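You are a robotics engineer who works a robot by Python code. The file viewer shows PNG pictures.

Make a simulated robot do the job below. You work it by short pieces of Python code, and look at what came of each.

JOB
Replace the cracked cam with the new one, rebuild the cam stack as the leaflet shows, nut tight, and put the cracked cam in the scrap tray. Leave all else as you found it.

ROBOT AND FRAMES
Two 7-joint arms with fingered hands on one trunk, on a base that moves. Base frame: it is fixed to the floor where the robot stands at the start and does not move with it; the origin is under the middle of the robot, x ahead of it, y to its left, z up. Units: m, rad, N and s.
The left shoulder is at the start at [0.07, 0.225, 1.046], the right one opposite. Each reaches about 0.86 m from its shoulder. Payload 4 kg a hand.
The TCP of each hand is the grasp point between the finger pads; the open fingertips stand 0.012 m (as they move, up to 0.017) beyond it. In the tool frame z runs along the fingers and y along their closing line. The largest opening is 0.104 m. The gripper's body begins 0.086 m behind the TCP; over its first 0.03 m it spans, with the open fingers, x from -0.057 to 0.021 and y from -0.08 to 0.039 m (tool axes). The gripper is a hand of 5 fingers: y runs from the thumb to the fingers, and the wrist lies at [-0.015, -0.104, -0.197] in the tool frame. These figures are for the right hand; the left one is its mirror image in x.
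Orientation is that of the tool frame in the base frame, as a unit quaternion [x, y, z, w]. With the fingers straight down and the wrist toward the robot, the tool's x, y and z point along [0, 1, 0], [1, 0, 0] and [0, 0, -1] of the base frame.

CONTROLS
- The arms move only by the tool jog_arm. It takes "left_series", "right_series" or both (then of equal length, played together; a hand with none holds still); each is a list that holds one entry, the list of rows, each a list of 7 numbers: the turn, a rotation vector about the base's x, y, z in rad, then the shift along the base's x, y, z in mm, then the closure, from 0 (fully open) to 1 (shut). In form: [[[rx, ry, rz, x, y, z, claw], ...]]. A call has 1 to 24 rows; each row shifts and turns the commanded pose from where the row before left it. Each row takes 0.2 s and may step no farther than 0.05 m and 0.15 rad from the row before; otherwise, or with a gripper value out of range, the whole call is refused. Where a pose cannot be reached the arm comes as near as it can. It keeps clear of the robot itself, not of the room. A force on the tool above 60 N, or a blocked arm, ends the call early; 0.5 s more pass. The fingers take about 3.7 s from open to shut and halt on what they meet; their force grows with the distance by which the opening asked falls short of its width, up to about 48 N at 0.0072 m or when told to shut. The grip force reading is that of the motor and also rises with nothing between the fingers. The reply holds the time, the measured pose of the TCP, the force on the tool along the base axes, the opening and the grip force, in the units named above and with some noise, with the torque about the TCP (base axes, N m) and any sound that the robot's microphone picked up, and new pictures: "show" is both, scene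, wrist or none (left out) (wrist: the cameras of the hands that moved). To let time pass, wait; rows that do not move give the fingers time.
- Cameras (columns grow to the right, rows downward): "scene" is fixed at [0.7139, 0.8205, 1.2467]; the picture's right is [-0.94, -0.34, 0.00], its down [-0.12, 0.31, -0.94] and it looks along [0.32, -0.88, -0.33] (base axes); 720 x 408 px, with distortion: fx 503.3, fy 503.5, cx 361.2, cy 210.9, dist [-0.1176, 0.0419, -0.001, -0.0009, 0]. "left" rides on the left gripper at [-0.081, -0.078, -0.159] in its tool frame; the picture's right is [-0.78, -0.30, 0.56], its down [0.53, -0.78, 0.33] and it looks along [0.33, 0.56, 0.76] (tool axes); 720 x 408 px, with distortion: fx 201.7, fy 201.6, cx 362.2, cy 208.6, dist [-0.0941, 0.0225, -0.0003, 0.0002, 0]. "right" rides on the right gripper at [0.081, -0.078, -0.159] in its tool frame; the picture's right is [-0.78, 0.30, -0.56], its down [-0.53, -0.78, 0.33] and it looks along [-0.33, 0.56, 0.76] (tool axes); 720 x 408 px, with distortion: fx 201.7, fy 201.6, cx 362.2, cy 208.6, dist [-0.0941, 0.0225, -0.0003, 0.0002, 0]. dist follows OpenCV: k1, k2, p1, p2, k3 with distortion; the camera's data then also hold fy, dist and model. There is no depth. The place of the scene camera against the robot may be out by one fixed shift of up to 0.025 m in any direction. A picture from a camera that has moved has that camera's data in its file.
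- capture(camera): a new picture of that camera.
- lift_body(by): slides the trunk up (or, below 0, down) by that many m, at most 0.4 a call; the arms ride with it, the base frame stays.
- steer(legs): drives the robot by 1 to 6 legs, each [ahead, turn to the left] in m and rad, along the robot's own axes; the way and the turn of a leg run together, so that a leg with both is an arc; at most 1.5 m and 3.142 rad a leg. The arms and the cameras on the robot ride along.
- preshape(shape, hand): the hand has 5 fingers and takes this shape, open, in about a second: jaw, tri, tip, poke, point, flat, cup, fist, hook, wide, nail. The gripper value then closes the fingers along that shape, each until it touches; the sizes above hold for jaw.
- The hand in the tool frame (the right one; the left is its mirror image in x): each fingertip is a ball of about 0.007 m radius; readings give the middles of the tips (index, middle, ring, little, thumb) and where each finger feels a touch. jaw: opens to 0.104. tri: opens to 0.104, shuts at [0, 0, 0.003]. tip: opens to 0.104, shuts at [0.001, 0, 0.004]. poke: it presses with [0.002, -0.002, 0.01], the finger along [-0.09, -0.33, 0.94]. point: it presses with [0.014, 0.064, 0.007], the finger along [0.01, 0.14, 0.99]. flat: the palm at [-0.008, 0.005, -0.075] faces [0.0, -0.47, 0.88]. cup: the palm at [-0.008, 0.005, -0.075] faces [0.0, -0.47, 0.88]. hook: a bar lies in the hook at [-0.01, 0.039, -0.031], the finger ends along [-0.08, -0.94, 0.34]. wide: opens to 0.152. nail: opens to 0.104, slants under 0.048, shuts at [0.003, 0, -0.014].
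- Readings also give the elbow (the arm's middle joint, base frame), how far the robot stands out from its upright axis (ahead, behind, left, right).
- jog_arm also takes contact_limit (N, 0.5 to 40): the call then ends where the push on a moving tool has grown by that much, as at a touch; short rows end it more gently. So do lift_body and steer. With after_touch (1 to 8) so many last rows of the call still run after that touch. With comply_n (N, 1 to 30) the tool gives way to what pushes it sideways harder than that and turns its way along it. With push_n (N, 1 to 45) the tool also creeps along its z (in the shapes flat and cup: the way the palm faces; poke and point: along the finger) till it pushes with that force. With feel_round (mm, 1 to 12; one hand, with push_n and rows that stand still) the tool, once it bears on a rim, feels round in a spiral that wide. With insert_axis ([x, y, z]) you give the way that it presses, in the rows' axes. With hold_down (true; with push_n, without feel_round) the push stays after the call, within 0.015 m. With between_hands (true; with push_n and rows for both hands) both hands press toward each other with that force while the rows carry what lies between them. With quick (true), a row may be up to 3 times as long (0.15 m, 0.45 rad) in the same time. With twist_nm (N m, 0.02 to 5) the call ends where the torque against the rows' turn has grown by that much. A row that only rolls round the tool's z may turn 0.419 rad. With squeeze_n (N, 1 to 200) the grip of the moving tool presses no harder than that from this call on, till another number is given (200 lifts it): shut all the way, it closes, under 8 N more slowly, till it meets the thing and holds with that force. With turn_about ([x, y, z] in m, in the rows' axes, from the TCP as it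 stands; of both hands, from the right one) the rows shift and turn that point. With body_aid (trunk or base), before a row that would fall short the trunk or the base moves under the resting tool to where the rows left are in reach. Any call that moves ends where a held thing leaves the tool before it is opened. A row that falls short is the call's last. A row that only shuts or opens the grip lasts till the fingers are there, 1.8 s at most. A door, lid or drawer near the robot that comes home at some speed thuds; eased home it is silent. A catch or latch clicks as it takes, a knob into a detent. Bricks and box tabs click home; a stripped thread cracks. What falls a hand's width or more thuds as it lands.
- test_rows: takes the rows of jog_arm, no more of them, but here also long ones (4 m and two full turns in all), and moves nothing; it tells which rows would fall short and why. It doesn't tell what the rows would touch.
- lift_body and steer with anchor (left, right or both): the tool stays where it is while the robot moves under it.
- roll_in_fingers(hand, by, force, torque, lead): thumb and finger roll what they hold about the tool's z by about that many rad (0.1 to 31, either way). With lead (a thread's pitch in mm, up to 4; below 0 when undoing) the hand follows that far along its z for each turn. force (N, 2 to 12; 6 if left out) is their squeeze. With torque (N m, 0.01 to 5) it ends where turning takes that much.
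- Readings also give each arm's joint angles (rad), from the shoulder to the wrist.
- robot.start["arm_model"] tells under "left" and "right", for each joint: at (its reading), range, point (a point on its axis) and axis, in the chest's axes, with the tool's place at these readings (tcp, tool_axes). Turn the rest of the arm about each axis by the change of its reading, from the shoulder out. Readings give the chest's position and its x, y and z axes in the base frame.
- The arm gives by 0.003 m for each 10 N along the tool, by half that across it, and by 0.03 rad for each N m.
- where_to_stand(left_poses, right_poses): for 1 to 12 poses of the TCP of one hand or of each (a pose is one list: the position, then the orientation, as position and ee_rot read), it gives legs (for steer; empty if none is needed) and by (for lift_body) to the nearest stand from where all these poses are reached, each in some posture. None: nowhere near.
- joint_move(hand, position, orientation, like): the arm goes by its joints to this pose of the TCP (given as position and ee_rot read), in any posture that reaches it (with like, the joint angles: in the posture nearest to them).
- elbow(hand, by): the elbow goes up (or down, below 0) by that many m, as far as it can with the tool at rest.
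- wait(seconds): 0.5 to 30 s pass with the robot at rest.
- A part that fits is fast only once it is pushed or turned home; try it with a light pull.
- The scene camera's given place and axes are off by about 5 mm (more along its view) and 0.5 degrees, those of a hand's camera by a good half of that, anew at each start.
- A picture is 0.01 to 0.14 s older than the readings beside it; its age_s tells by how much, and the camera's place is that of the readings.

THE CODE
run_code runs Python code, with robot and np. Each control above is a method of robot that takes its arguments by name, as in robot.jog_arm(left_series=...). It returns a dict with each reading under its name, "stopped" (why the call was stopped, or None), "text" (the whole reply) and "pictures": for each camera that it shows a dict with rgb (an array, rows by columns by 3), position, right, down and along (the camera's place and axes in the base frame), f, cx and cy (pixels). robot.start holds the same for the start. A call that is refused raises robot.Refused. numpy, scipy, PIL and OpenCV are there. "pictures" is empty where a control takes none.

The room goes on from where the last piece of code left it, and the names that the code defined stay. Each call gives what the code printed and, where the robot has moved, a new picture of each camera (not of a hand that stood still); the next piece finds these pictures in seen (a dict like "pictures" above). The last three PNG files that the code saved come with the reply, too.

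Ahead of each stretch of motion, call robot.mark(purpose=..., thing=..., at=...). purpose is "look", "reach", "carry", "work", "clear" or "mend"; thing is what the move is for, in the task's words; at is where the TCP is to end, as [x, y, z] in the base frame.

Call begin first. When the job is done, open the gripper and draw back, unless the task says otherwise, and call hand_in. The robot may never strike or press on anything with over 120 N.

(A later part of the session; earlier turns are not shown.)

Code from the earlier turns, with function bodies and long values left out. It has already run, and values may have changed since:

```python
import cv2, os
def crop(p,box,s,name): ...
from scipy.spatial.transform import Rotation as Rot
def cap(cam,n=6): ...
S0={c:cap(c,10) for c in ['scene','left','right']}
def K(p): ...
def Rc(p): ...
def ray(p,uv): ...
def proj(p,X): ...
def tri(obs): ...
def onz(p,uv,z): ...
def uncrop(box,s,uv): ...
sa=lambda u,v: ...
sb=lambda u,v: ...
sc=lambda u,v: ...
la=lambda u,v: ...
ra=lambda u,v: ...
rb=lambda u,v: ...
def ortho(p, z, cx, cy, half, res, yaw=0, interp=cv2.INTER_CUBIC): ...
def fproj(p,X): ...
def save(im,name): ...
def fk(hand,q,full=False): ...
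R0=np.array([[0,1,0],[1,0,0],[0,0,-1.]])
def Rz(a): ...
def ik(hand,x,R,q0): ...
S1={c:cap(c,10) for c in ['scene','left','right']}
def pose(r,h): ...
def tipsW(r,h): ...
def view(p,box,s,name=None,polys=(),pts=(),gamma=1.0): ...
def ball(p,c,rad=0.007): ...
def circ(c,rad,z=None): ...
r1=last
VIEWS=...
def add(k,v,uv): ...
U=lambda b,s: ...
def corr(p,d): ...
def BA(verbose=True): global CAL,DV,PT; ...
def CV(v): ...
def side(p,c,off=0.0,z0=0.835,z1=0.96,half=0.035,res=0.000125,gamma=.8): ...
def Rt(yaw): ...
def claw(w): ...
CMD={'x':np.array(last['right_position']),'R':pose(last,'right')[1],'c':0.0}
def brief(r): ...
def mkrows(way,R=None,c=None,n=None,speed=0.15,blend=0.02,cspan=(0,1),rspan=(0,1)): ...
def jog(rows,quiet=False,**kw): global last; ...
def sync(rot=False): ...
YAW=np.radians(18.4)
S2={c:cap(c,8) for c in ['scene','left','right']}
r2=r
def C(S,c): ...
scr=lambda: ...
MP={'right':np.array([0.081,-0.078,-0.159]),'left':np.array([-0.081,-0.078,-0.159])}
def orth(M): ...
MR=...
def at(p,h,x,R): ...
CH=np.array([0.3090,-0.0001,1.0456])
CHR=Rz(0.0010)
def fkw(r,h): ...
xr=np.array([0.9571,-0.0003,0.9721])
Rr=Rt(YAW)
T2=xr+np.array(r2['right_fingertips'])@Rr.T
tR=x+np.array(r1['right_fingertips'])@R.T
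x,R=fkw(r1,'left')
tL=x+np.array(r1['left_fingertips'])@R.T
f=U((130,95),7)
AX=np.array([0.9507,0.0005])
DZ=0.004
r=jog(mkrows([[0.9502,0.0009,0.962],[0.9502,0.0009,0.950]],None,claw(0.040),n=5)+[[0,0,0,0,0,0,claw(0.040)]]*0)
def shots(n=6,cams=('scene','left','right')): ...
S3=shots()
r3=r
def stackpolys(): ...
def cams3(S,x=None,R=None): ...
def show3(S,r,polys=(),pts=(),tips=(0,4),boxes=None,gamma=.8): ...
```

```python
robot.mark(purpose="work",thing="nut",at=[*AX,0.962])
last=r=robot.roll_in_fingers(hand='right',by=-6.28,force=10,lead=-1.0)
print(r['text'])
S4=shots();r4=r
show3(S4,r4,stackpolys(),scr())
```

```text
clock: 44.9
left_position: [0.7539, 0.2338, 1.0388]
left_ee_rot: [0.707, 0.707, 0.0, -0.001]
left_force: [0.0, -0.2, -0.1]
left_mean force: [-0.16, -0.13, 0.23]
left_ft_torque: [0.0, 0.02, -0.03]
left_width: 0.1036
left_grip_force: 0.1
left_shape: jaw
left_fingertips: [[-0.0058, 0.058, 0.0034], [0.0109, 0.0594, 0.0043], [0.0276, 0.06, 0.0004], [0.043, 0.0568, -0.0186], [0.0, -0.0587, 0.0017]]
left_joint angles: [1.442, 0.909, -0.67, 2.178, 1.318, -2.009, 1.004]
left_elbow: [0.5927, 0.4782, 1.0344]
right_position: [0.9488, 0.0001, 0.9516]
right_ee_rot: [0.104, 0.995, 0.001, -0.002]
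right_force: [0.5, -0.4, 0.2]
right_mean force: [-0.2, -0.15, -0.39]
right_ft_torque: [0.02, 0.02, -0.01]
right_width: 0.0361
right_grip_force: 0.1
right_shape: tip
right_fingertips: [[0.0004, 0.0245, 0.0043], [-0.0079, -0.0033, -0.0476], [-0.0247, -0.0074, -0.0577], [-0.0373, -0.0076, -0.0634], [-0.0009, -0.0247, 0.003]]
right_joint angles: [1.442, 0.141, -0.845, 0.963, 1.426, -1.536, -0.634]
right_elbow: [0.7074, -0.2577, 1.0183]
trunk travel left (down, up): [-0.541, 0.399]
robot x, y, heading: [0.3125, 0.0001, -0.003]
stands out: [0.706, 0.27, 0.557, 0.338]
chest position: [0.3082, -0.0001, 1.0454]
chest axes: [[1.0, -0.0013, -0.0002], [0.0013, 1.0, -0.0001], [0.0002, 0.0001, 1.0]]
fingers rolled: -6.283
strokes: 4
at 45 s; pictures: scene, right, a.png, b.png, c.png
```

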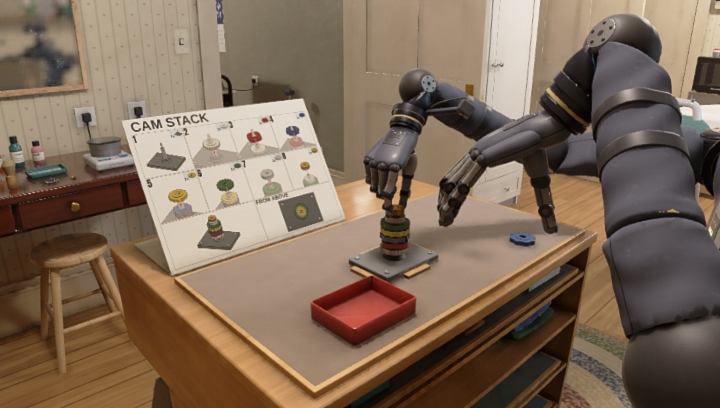

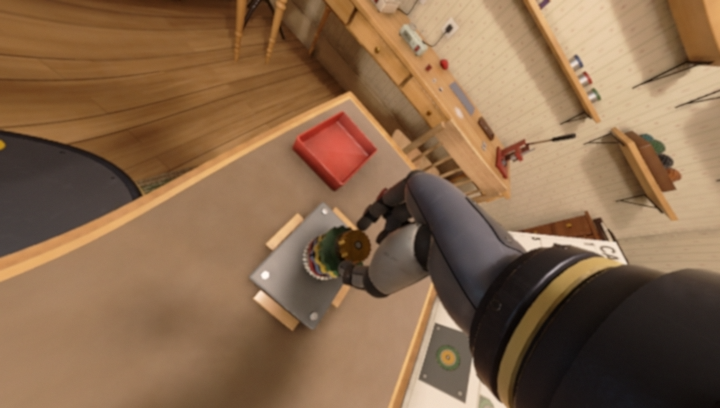

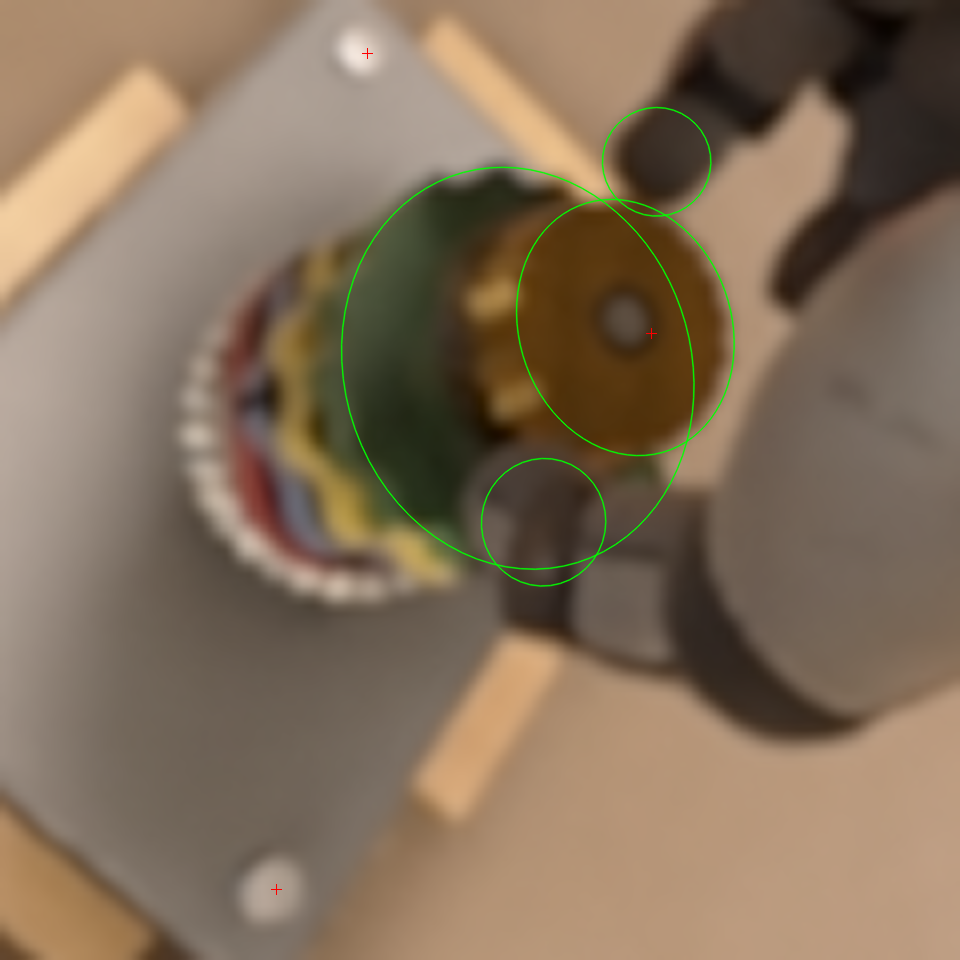

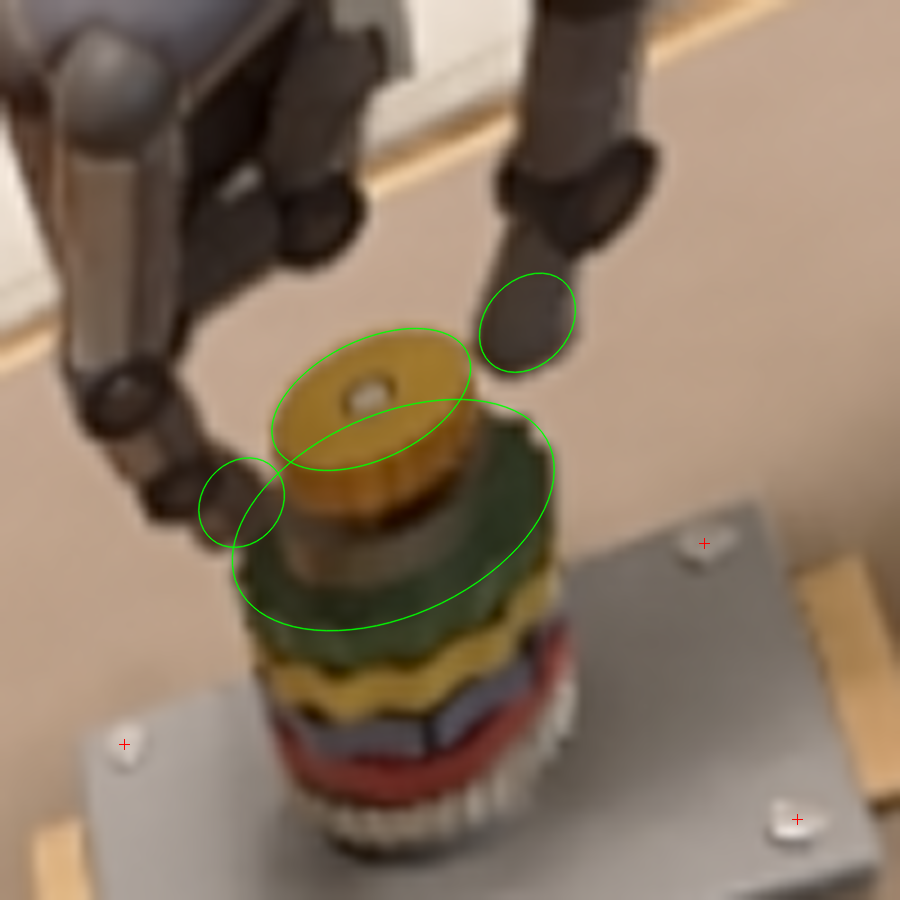

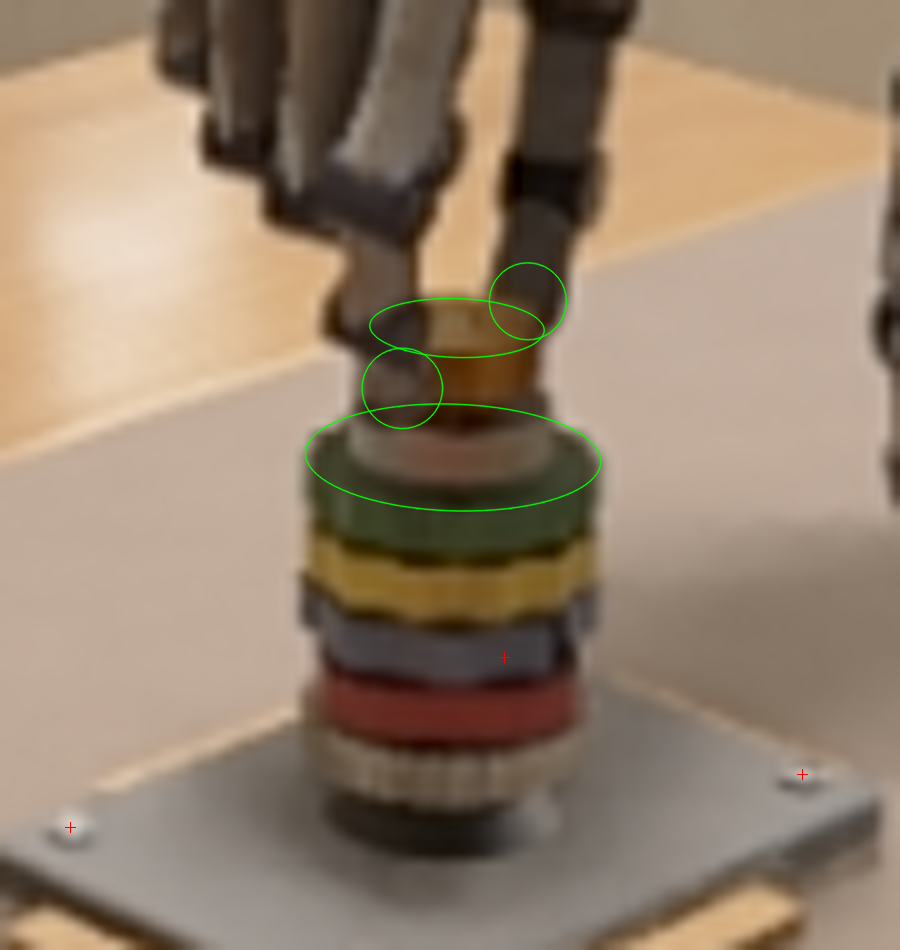

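```python
ims=[side(cams3(S)['left'],AX,0,0.92,0.975,0.025,0.0001) for S in [S2,S3,S4]]
save(np.hstack(ims),'a.png')
ims=[side(cams3(S)['scene'],AX,0,0.92,0.975,0.025,0.0001) for S in [S2,S3,S4]]
save(np.hstack(ims),'b.png')
def profile(p,c,z,a=np.linspace(-.004,.004,9),off=0):
    d=np.array(p['position'][:2])-c[:2];d/=np.linalg.norm(d);t=np.array([-d[1],d[0]]);A,Z=np.meshgrid(a,z)
    P=np.stack([c[0]+off*d[0]+A*t[0],c[1]+off*d[1]+A*t[1],Z],-1);uv=fproj(p,P).astype(np.float32)
    return cv2.remap(p['rgb'].astype(np.float32),uv[...,0],uv[...,1],cv2.INTER_CUBIC).mean(1)
def nutedge(S):
    z=np.arange(0.958,0.99,0.0001);pr=profile(cams3(S)['left'],AX,z);b=pr[:,2]/pr.sum(1);i=np.argmin(b);h=(b[i]+np.median(b[-30:]))/2
    return z[i+np.argmax(b[i:]>h)]
print([nutedge(S) for S in [S1,S2,S3,S4]])
```

```text
[np.float64(0.9622999999999995), np.float64(0.9604999999999997), np.float64(0.9606999999999997), np.float64(0.9615999999999996)]
at 45 s; pictures: a.png, b.png
```

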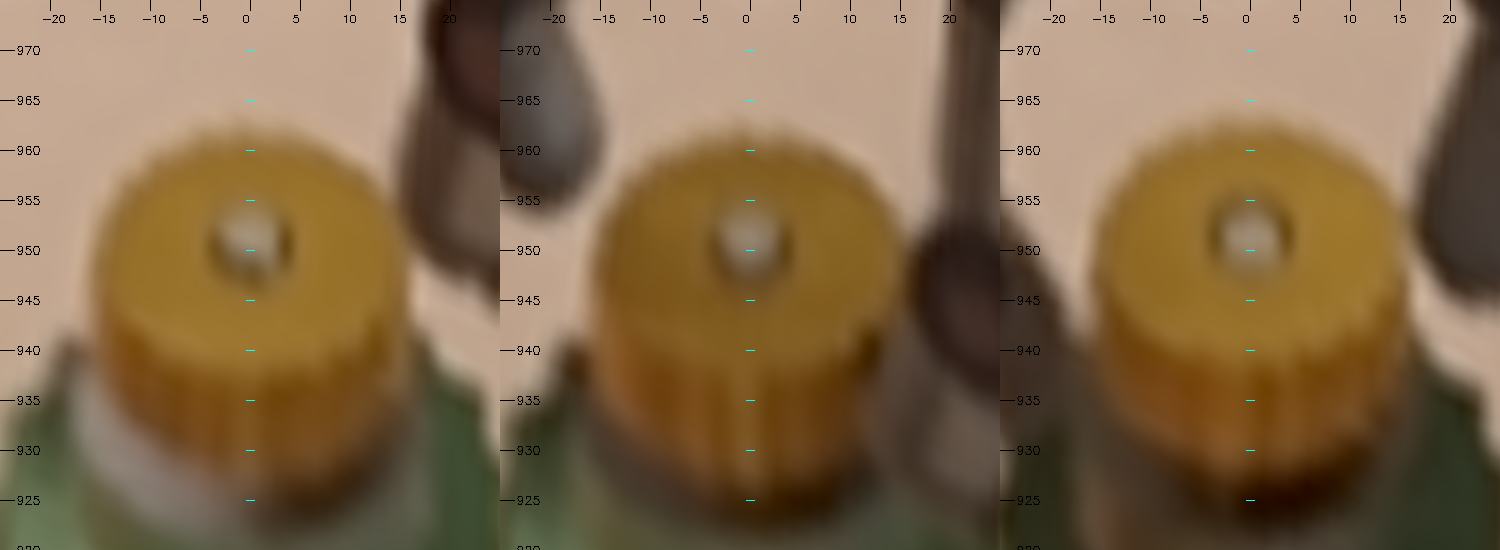

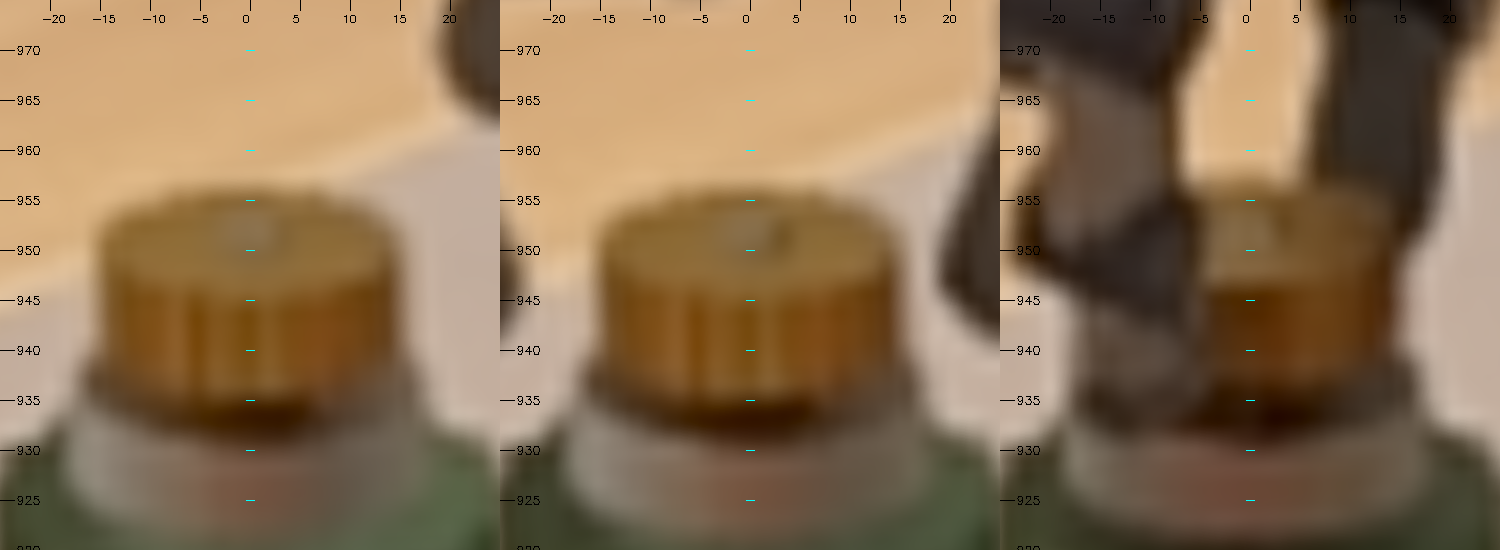

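```python
import time
t0=time.time()
last=r=robot.roll_in_fingers(hand='right',by=-25,force=8,lead=-1.0)
brief(r);print(time.time()-t0)
S5=shots();r5=r
print(nutedge(S5))
show3(S5,r5,stackpolys(),scr())
```

```text
t 108.3 stopped: None | pos [0.9499 0.001  0.9527] cmd [0.9502 0.0009 0.95  ] yaw,ry,rx deg [88.05  0.34  0.46]
  F [0.8, 0.6, -0.6] T [-0.05, 0.02, -0.05] w 0.0353 grip 0.0 q [1.442, 0.047, -0.691, 0.806, 1.356, -1.663, -0.871] chest [0.3081, -0.0001, 1.0454]
  tips [[0.0002, 0.026, 0.0038], [-0.0077, -0.0029, -0.0483], [-0.0247, -0.0074, -0.0577], [-0.0373, -0.0076, -0.0634], [0.0001, -0.027, 0.0031]]
   right_mean force [-0.1, 0.31, -0.26]
   fingers rolled -9.599
   strokes 7
136.37416410446167
0.9631999999999994
at 108 s; pictures: scene, right, a.png, b.png, c.png
```

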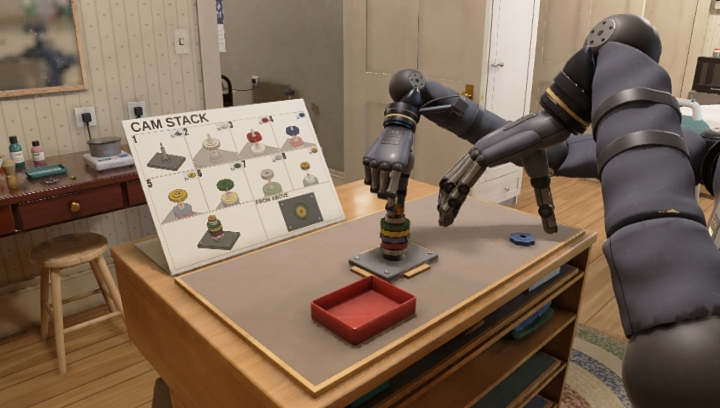

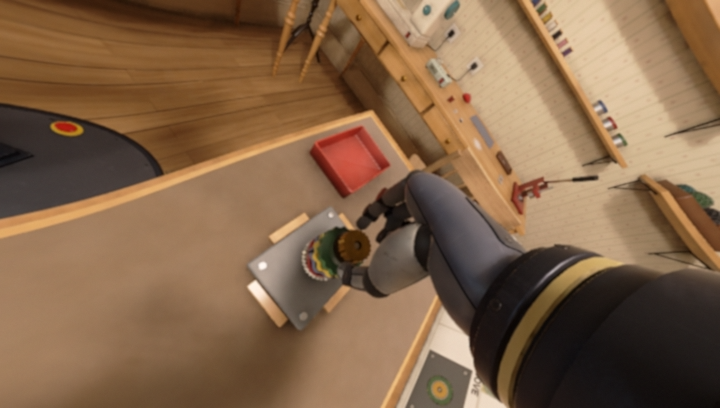

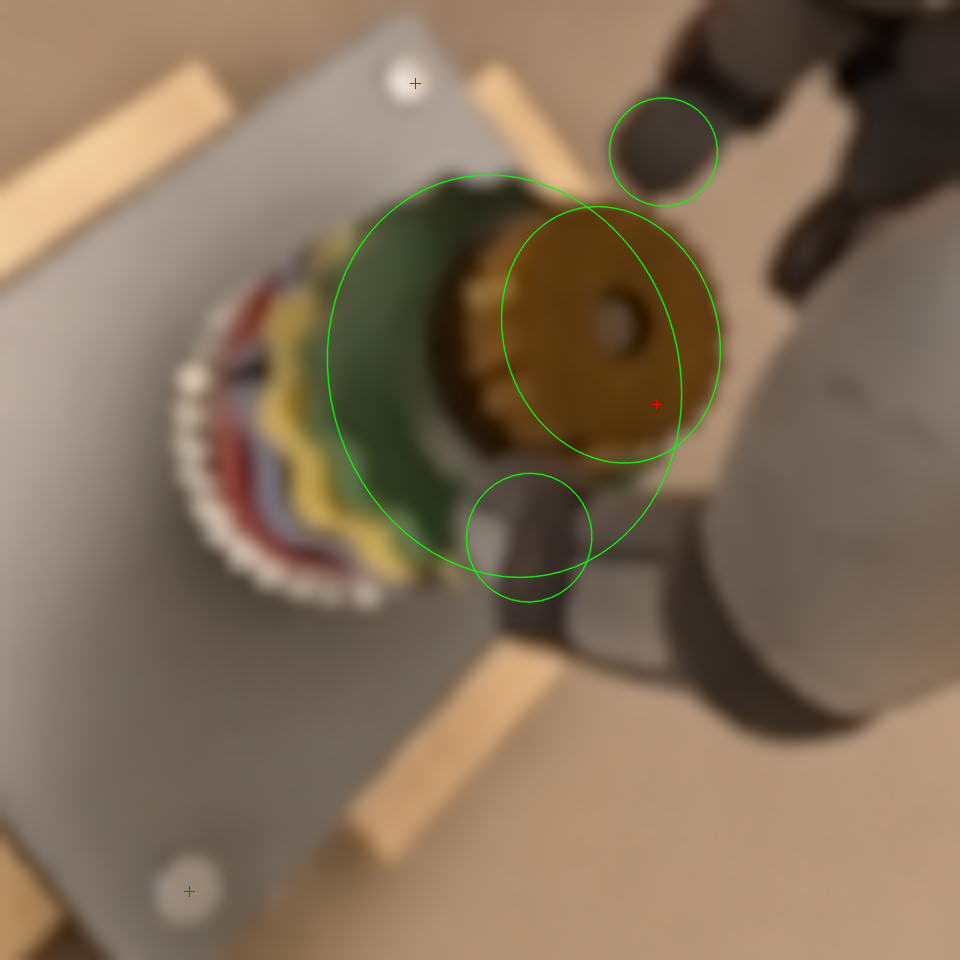

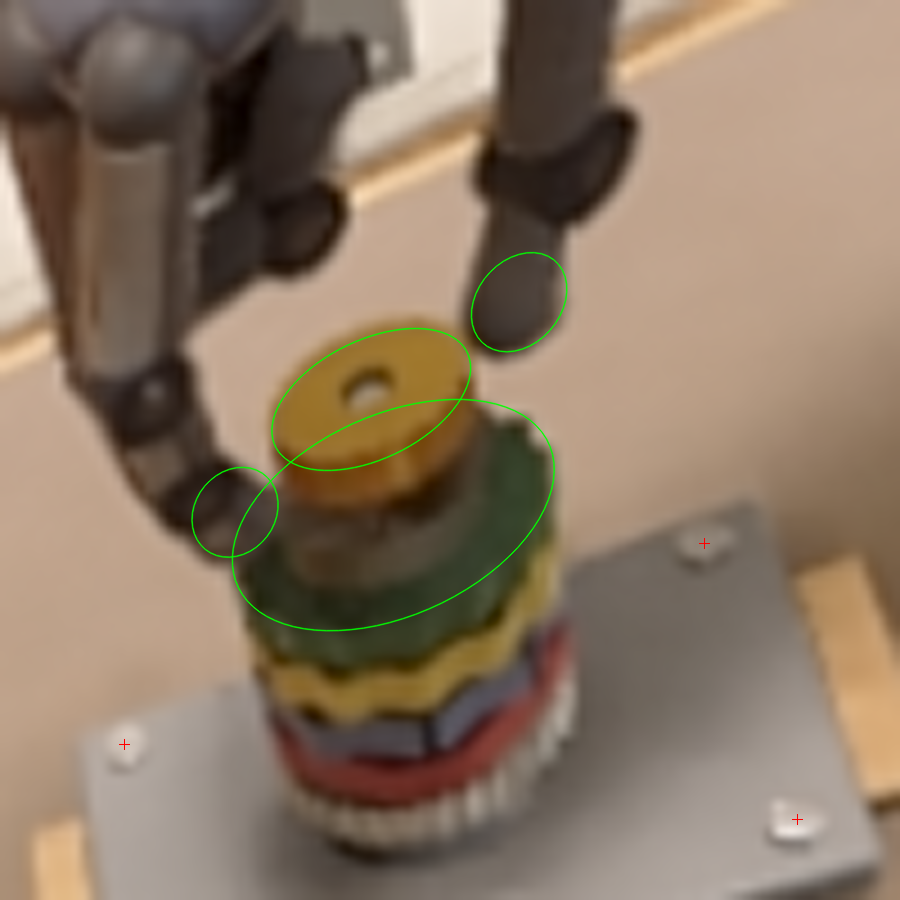

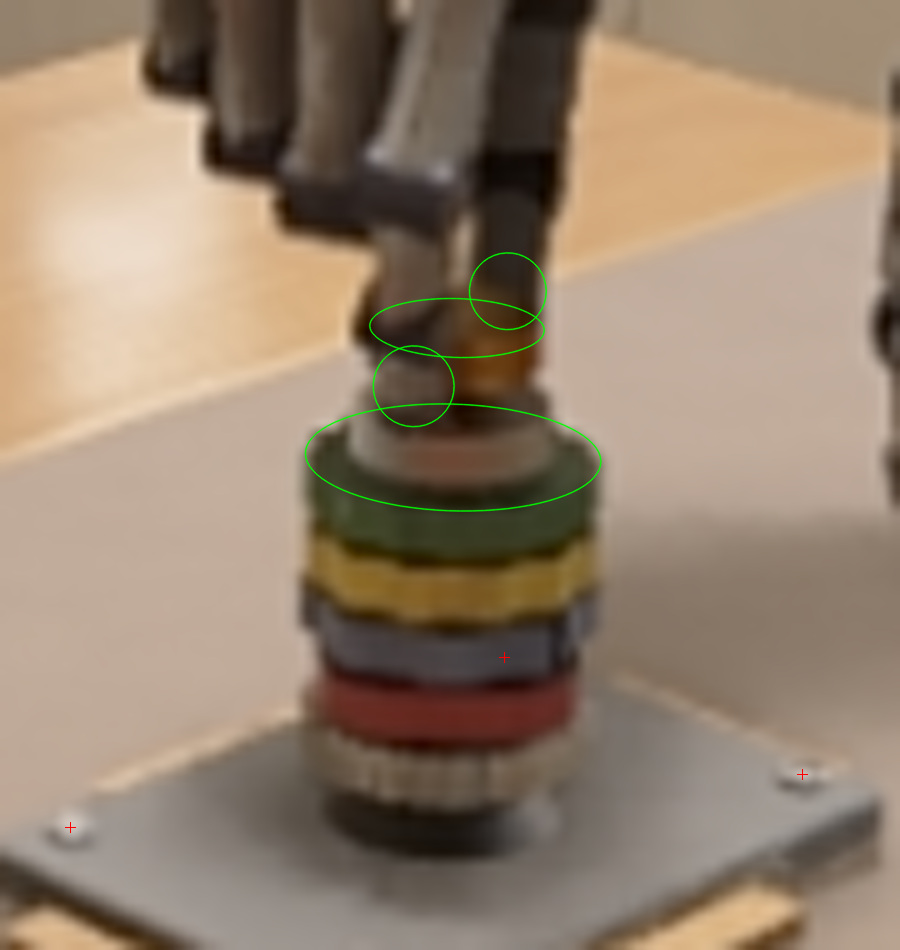

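```python
print(r['text'][-200:])
ROLLED=6.283+9.599
for i in range(2):
    last=r=robot.roll_in_fingers(hand='right',by=-25,force=8,lead=-1.0)
    brief(r);ROLLED-=r['fingers rolled']
    S6=shots();r6=r
    print('turns',ROLLED/6.283,'rise',nutedge(S6)-0.9606)
    if r['stopped'] or r['right_grip_force']>1: print(r['text'][:300]);break
show3(S6,r6,stackpolys(),scr())
```

```text
stands out: [0.707, 0.27, 0.557, 0.308]
chest position: [0.3081, -0.0001, 1.0454]
chest axes: [[1.0, -0.0013, -0.0002], [0.0013, 1.0, -0.0001], [0.0002, 0.0001, 1.0]]
fingers rolled: -9.599
strokes: 7
t 171.5 stopped: None | pos [0.9498 0.0003 0.9539] cmd [0.9502 0.0009 0.95  ] yaw,ry,rx deg [87.71  0.57  0.36]
  F [-0.6, 0.5, -0.4] T [0.0, 0.0, 0.05] w 0.0334 grip 0.1 q [1.428, 0.017, -0.609, 0.794, 1.272, -1.698, -0.878] chest [0.3081, -0.0001, 1.0454]
  tips [[-0.0002, 0.0247, 0.0038], [-0.0088, -0.0037, -0.0493], [-0.0249, -0.007, -0.0566], [-0.0373, -0.0076, -0.0634], [-0.0004, -0.0257, 0.003]]
   right_mean force [-0.48, -0.19, -0.21]
   fingers rolled -9.425
   strokes 7
turns 4.027852936495305 rise 0.004299999999999193
t 193.9 stopped: it has come off its thread and is still held | pos [0.95   0.0003 0.9582] cmd [0.9502 0.0009 0.95  ] yaw,ry,rx deg [77.83  0.56  0.17]
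  F [-1.1, 0.1, -0.5] T [-0.02, -0.03, 0.03] w 0.0265 grip 7.9 q [1.382, 0.045, -0.593, 0.939, 1.194, -1.667, -0.668] chest [0.3081, -0.0002, 1.0454]
  tips [[0.0, 0.0194, 0.0026], [-0.0083, -0.0026, -0.0593], [-0.025, -0.0054, -0.0646], [-0.0364, -0.0057, -0.0702], [-0.0003, -0.0199, 0.0032]]
   right_touch [[-0.0006, 0.0138, 0.0028], None, None, None, [0.0006, -0.014, 0.0034]]
   fingers rolled -2.967
   strokes 3
turns 4.500079579818558 rise 0.004499999999999171
clock: 193.9
left_position: [0.7539, 0.2337, 1.0389]
left_ee_rot: [0.707, 0.707, 0.0, -0.001]
left_force: [0.0, 0.7, -0.7]
left_ft_torque: [0.0, -0.05, 0.02]
left_width: 0.1036
left_grip_force: 0.0
left_shape: jaw
left_fingertips: [[-0.0058, 0.058, 0.0034], [0.0109, 0.0594, 0.0043], [0.0276, 0.06, 0
at 194 s; pictures: scene, right, a.png, b.png, c.png
```

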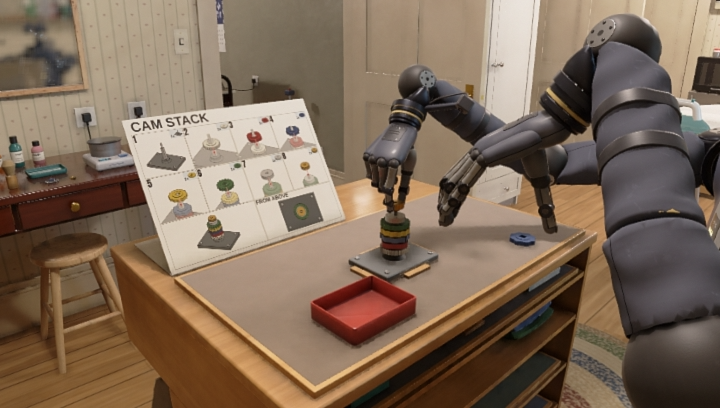

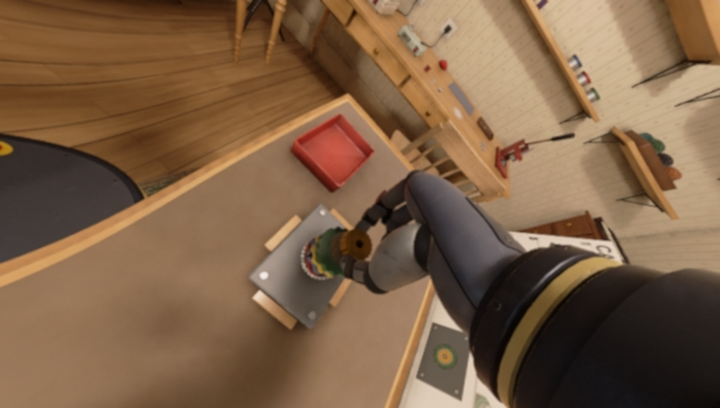

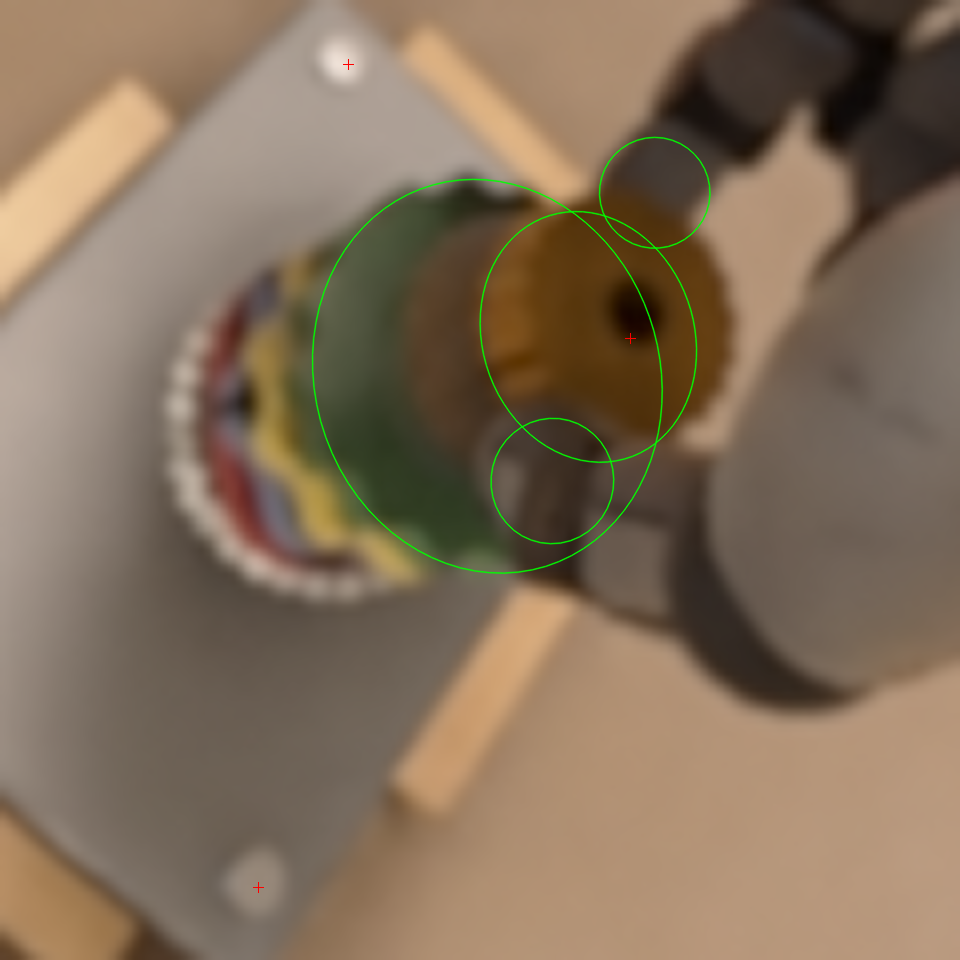

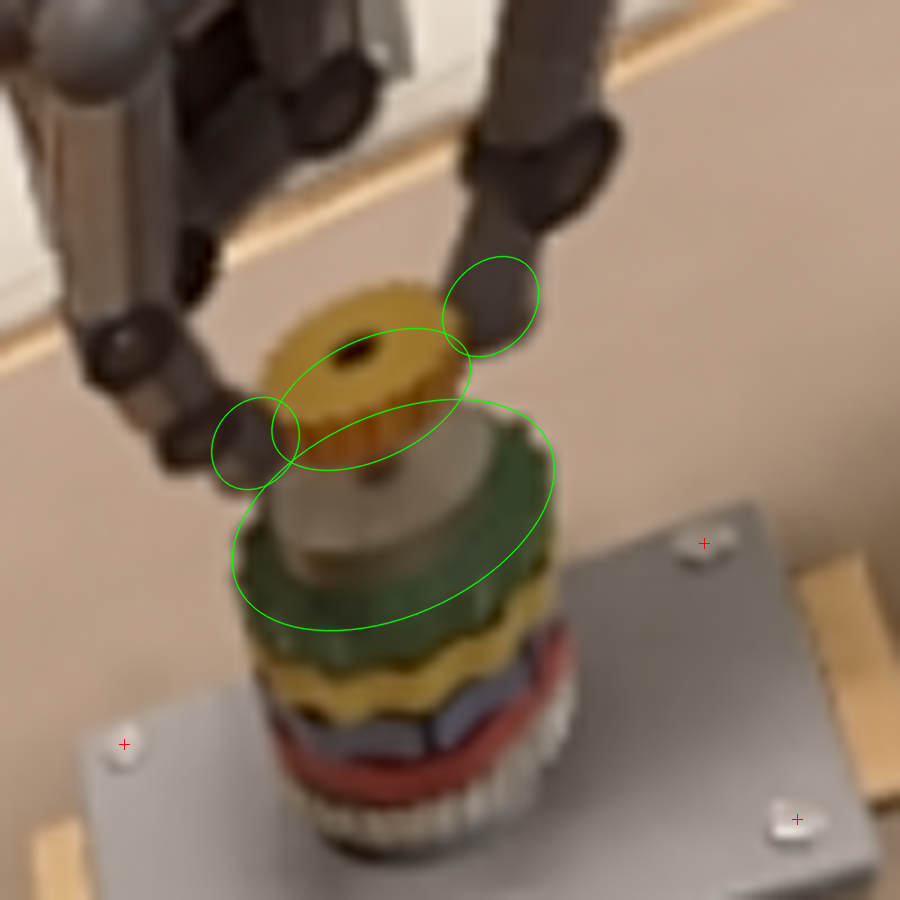

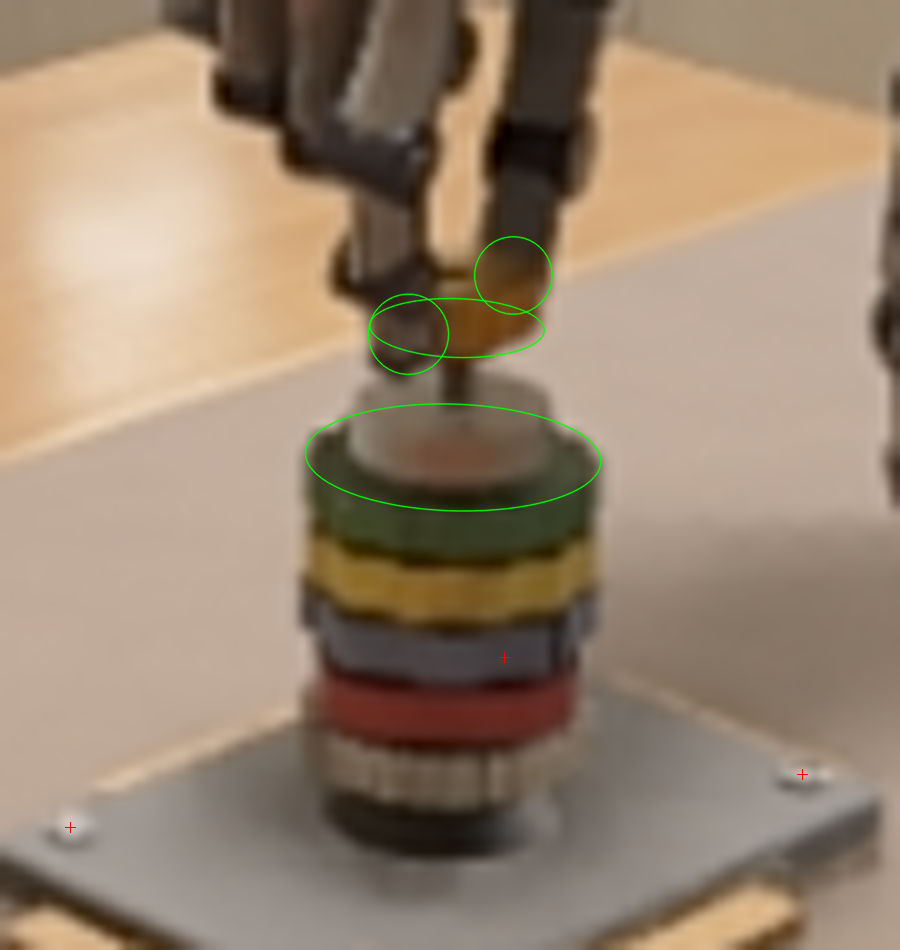

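```python
sync();CMD['R']=Rt(np.radians(77.9));CMD['c']=1.0
PN=np.array([0.805,-0.075])
robot.mark(purpose="carry",thing="nut",at=[*PN,0.855])
x0=CMD['x'].copy()
r=jog(mkrows([x0+[0,0,0.035],[*(PN+[0.04,0.02]),0.985],[*PN,0.92],[*PN,0.863]],Rt(YAW),1.0,n=22,blend=0.02,rspan=(0.06,0.85)),squeeze_n=8)
S7=shots();r7=r
def boxat(p,X,half=35,s=12):
    u,v=np.round(fproj(p,np.array(X))).astype(int);u=int(np.clip(u,half,720-half));v=int(np.clip(v,half,408-half));return ((u-half,v-half,u+half,v+half),s)
def showat(S,r,X,polys=(),pts=(),tips=(0,4),**k):
    P=cams3(S);show3(S,r,polys,pts,tips,boxes={c:boxat(P[c],X,45,10) for c in ['left','scene'] if c in P},**k)
showat(S7,r7,[*PN,0.86])
```

```text
t 197.3 stopped: stopped in row 15 (right hand): the held thing left the tool; the commanded pose is now the measured one | pos [ 0.8155 -0.07    0.937 ] cmd [ 0.805 -0.075  0.863] yaw,ry,rx deg [27.99 -0.2   0.55]
  F [-0.2, -0.3, 0.5] T [-0.02, -0.04, 0.0] w 0.0122 grip 0.1 q [1.189, 0.503, -0.805, 2.026, 0.997, -1.738, 0.67] chest [0.3081, -0.0002, 1.0451]
  tips [[0.0007, 0.014, 0.004], [-0.0085, -0.004, -0.048], [-0.0245, -0.0068, -0.0558], [-0.0356, -0.0081, -0.0622], [-0.0001, -0.0129, 0.003]]
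   right joints allow a turn about the tool's z of [2.793, -3.316]
   heard thud
   stopped in row 15 (right hand) the held thing left the tool; the commanded pose is now the measured one
at 198 s; pictures: scene, right, a.png, b.png, c.png
```

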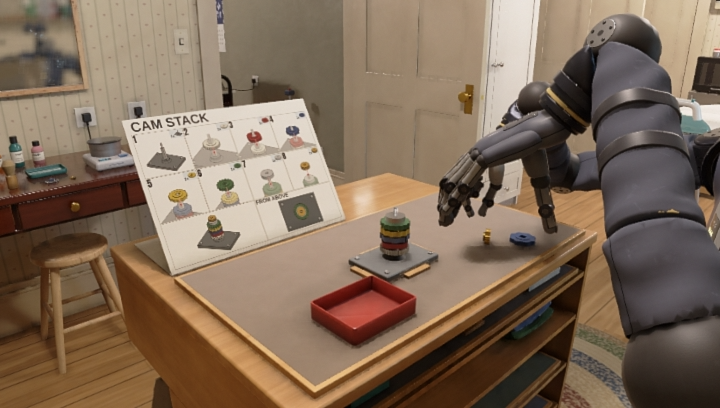

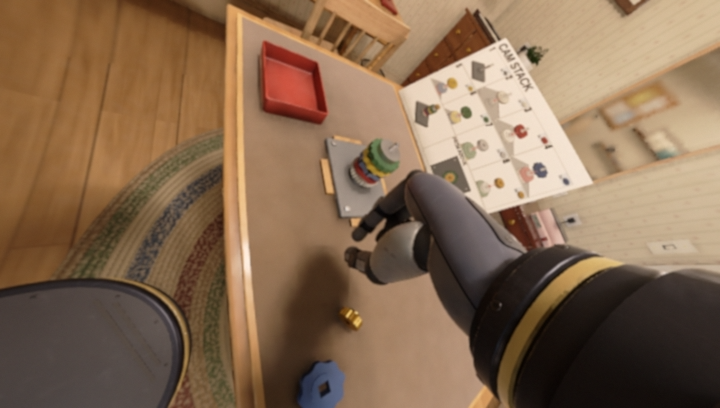

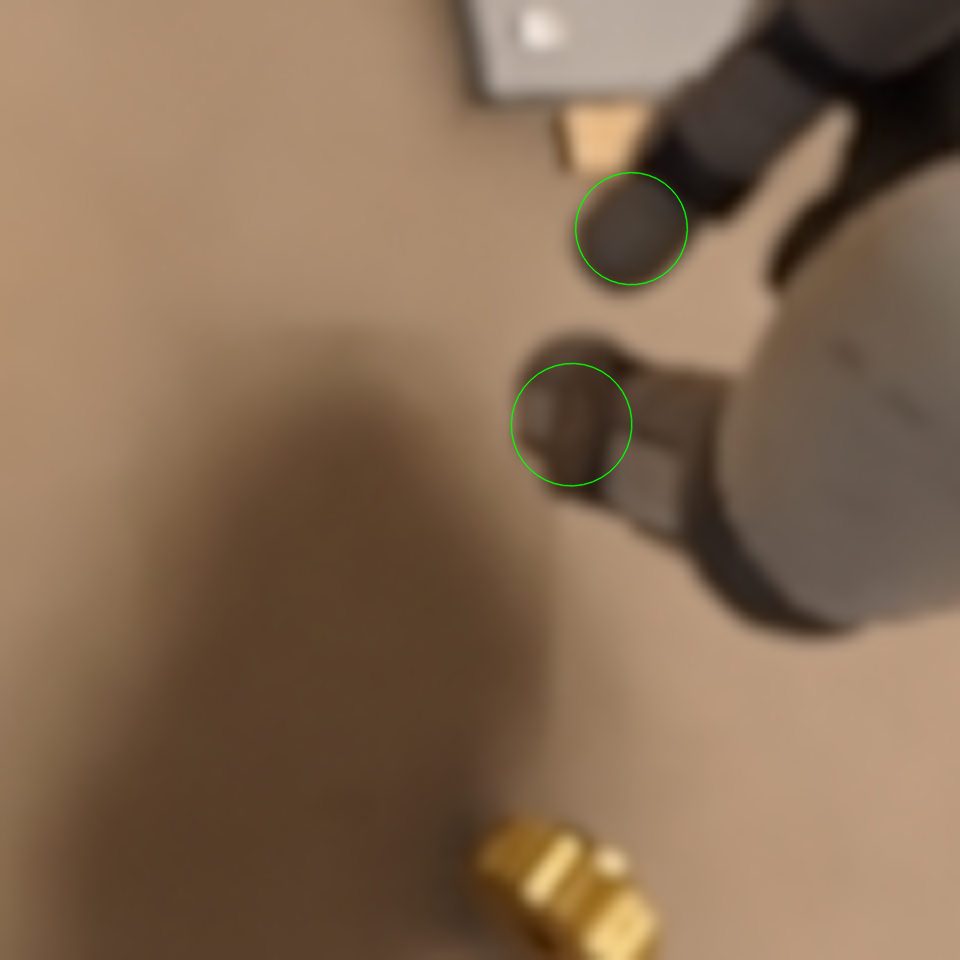

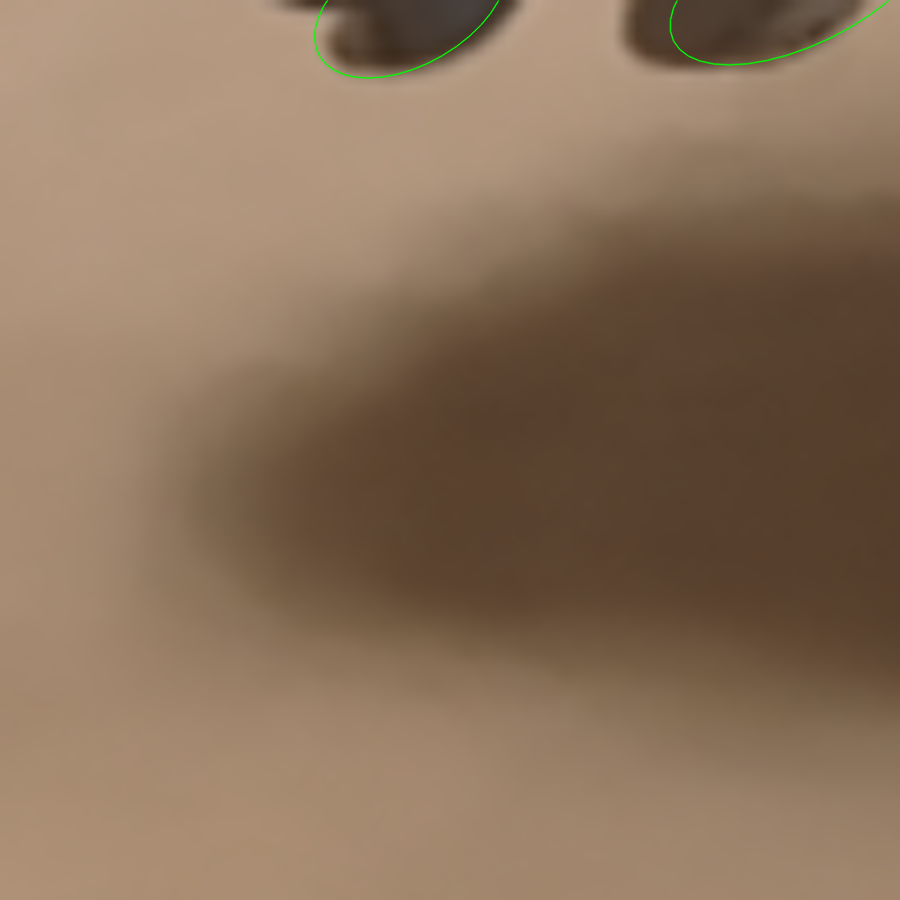

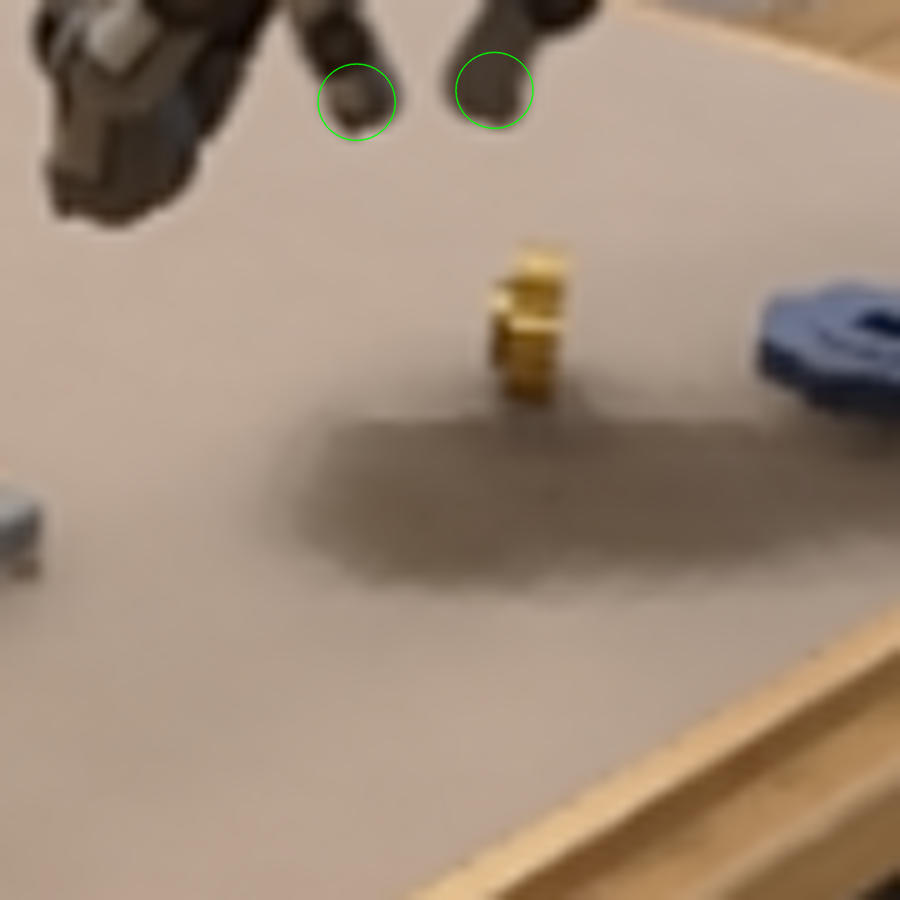

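```python
S8=shots();sync(True)
P=cams3(S8)
view(P['right'],(325,295,375,345),18,'a.png',gamma=.8)
view(P['scene'],(467,217,507,257),22,'b.png',gamma=.8)
save(P['left']['rgb'],'c.png')
print(np.abs(S8['right']['rgb']-S7['right']['rgb'])[300:340,330:370].max())
print(r7['text'])
```

```text
11.0
clock: 197.3
left_position: [0.7538, 0.2338, 1.0389]
left_ee_rot: [0.707, 0.707, 0.0, -0.001]
left_force: [0.3, -0.1, 0.0]
left_ft_torque: [0.0, 0.0, 0.0]
left_width: 0.1036
left_grip_force: 0.0
left_shape: jaw
left_fingertips: [[-0.0058, 0.058, 0.0034], [0.0109, 0.0594, 0.0043], [0.0276, 0.06, 0.0004], [0.043, 0.0568, -0.0186], [0.0, -0.0587, 0.0017]]
left_joint angles: [1.443, 0.909, -0.668, 2.176, 1.318, -2.011, 1.004]
left_elbow: [0.5927, 0.4782, 1.0344]
right_position: [0.8155, -0.07, 0.937]
right_ee_rot: [0.515, 0.857, 0.005, -0.001]
right_force: [-0.2, -0.3, 0.5]
right_ft_torque: [-0.02, -0.04, 0.0]
right_width: 0.0122
right_grip_force: 0.1
right_shape: tip
right_fingertips: [[0.0007, 0.014, 0.004], [-0.0085, -0.004, -0.048], [-0.0245, -0.0068, -0.0558], [-0.0356, -0.0081, -0.0622], [-0.0001, -0.0129, 0.003]]
right_joint angles: [1.189, 0.503, -0.805, 2.026, 0.997, -1.738, 0.67]
right_elbow: [0.6594, -0.3708, 0.9468]
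right joints allow a turn about the tool's z of: [2.793, -3.316]
trunk travel left (down, up): [-0.541, 0.399]
robot x, y, heading: [0.3125, 0.0001, -0.003]
stands out: [0.558, 0.27, 0.557, 0.448]
chest position: [0.3081, -0.0002, 1.0451]
chest axes: [[1.0, -0.0013, -0.0001], [0.0013, 1.0, -0.0001], [0.0001, 0.0001, 1.0]]
heard: thud
stopped in row 15 (right hand): the held thing left the tool; the commanded pose is now the measured one
at 198 s; pictures: a.png, b.png, c.png
```

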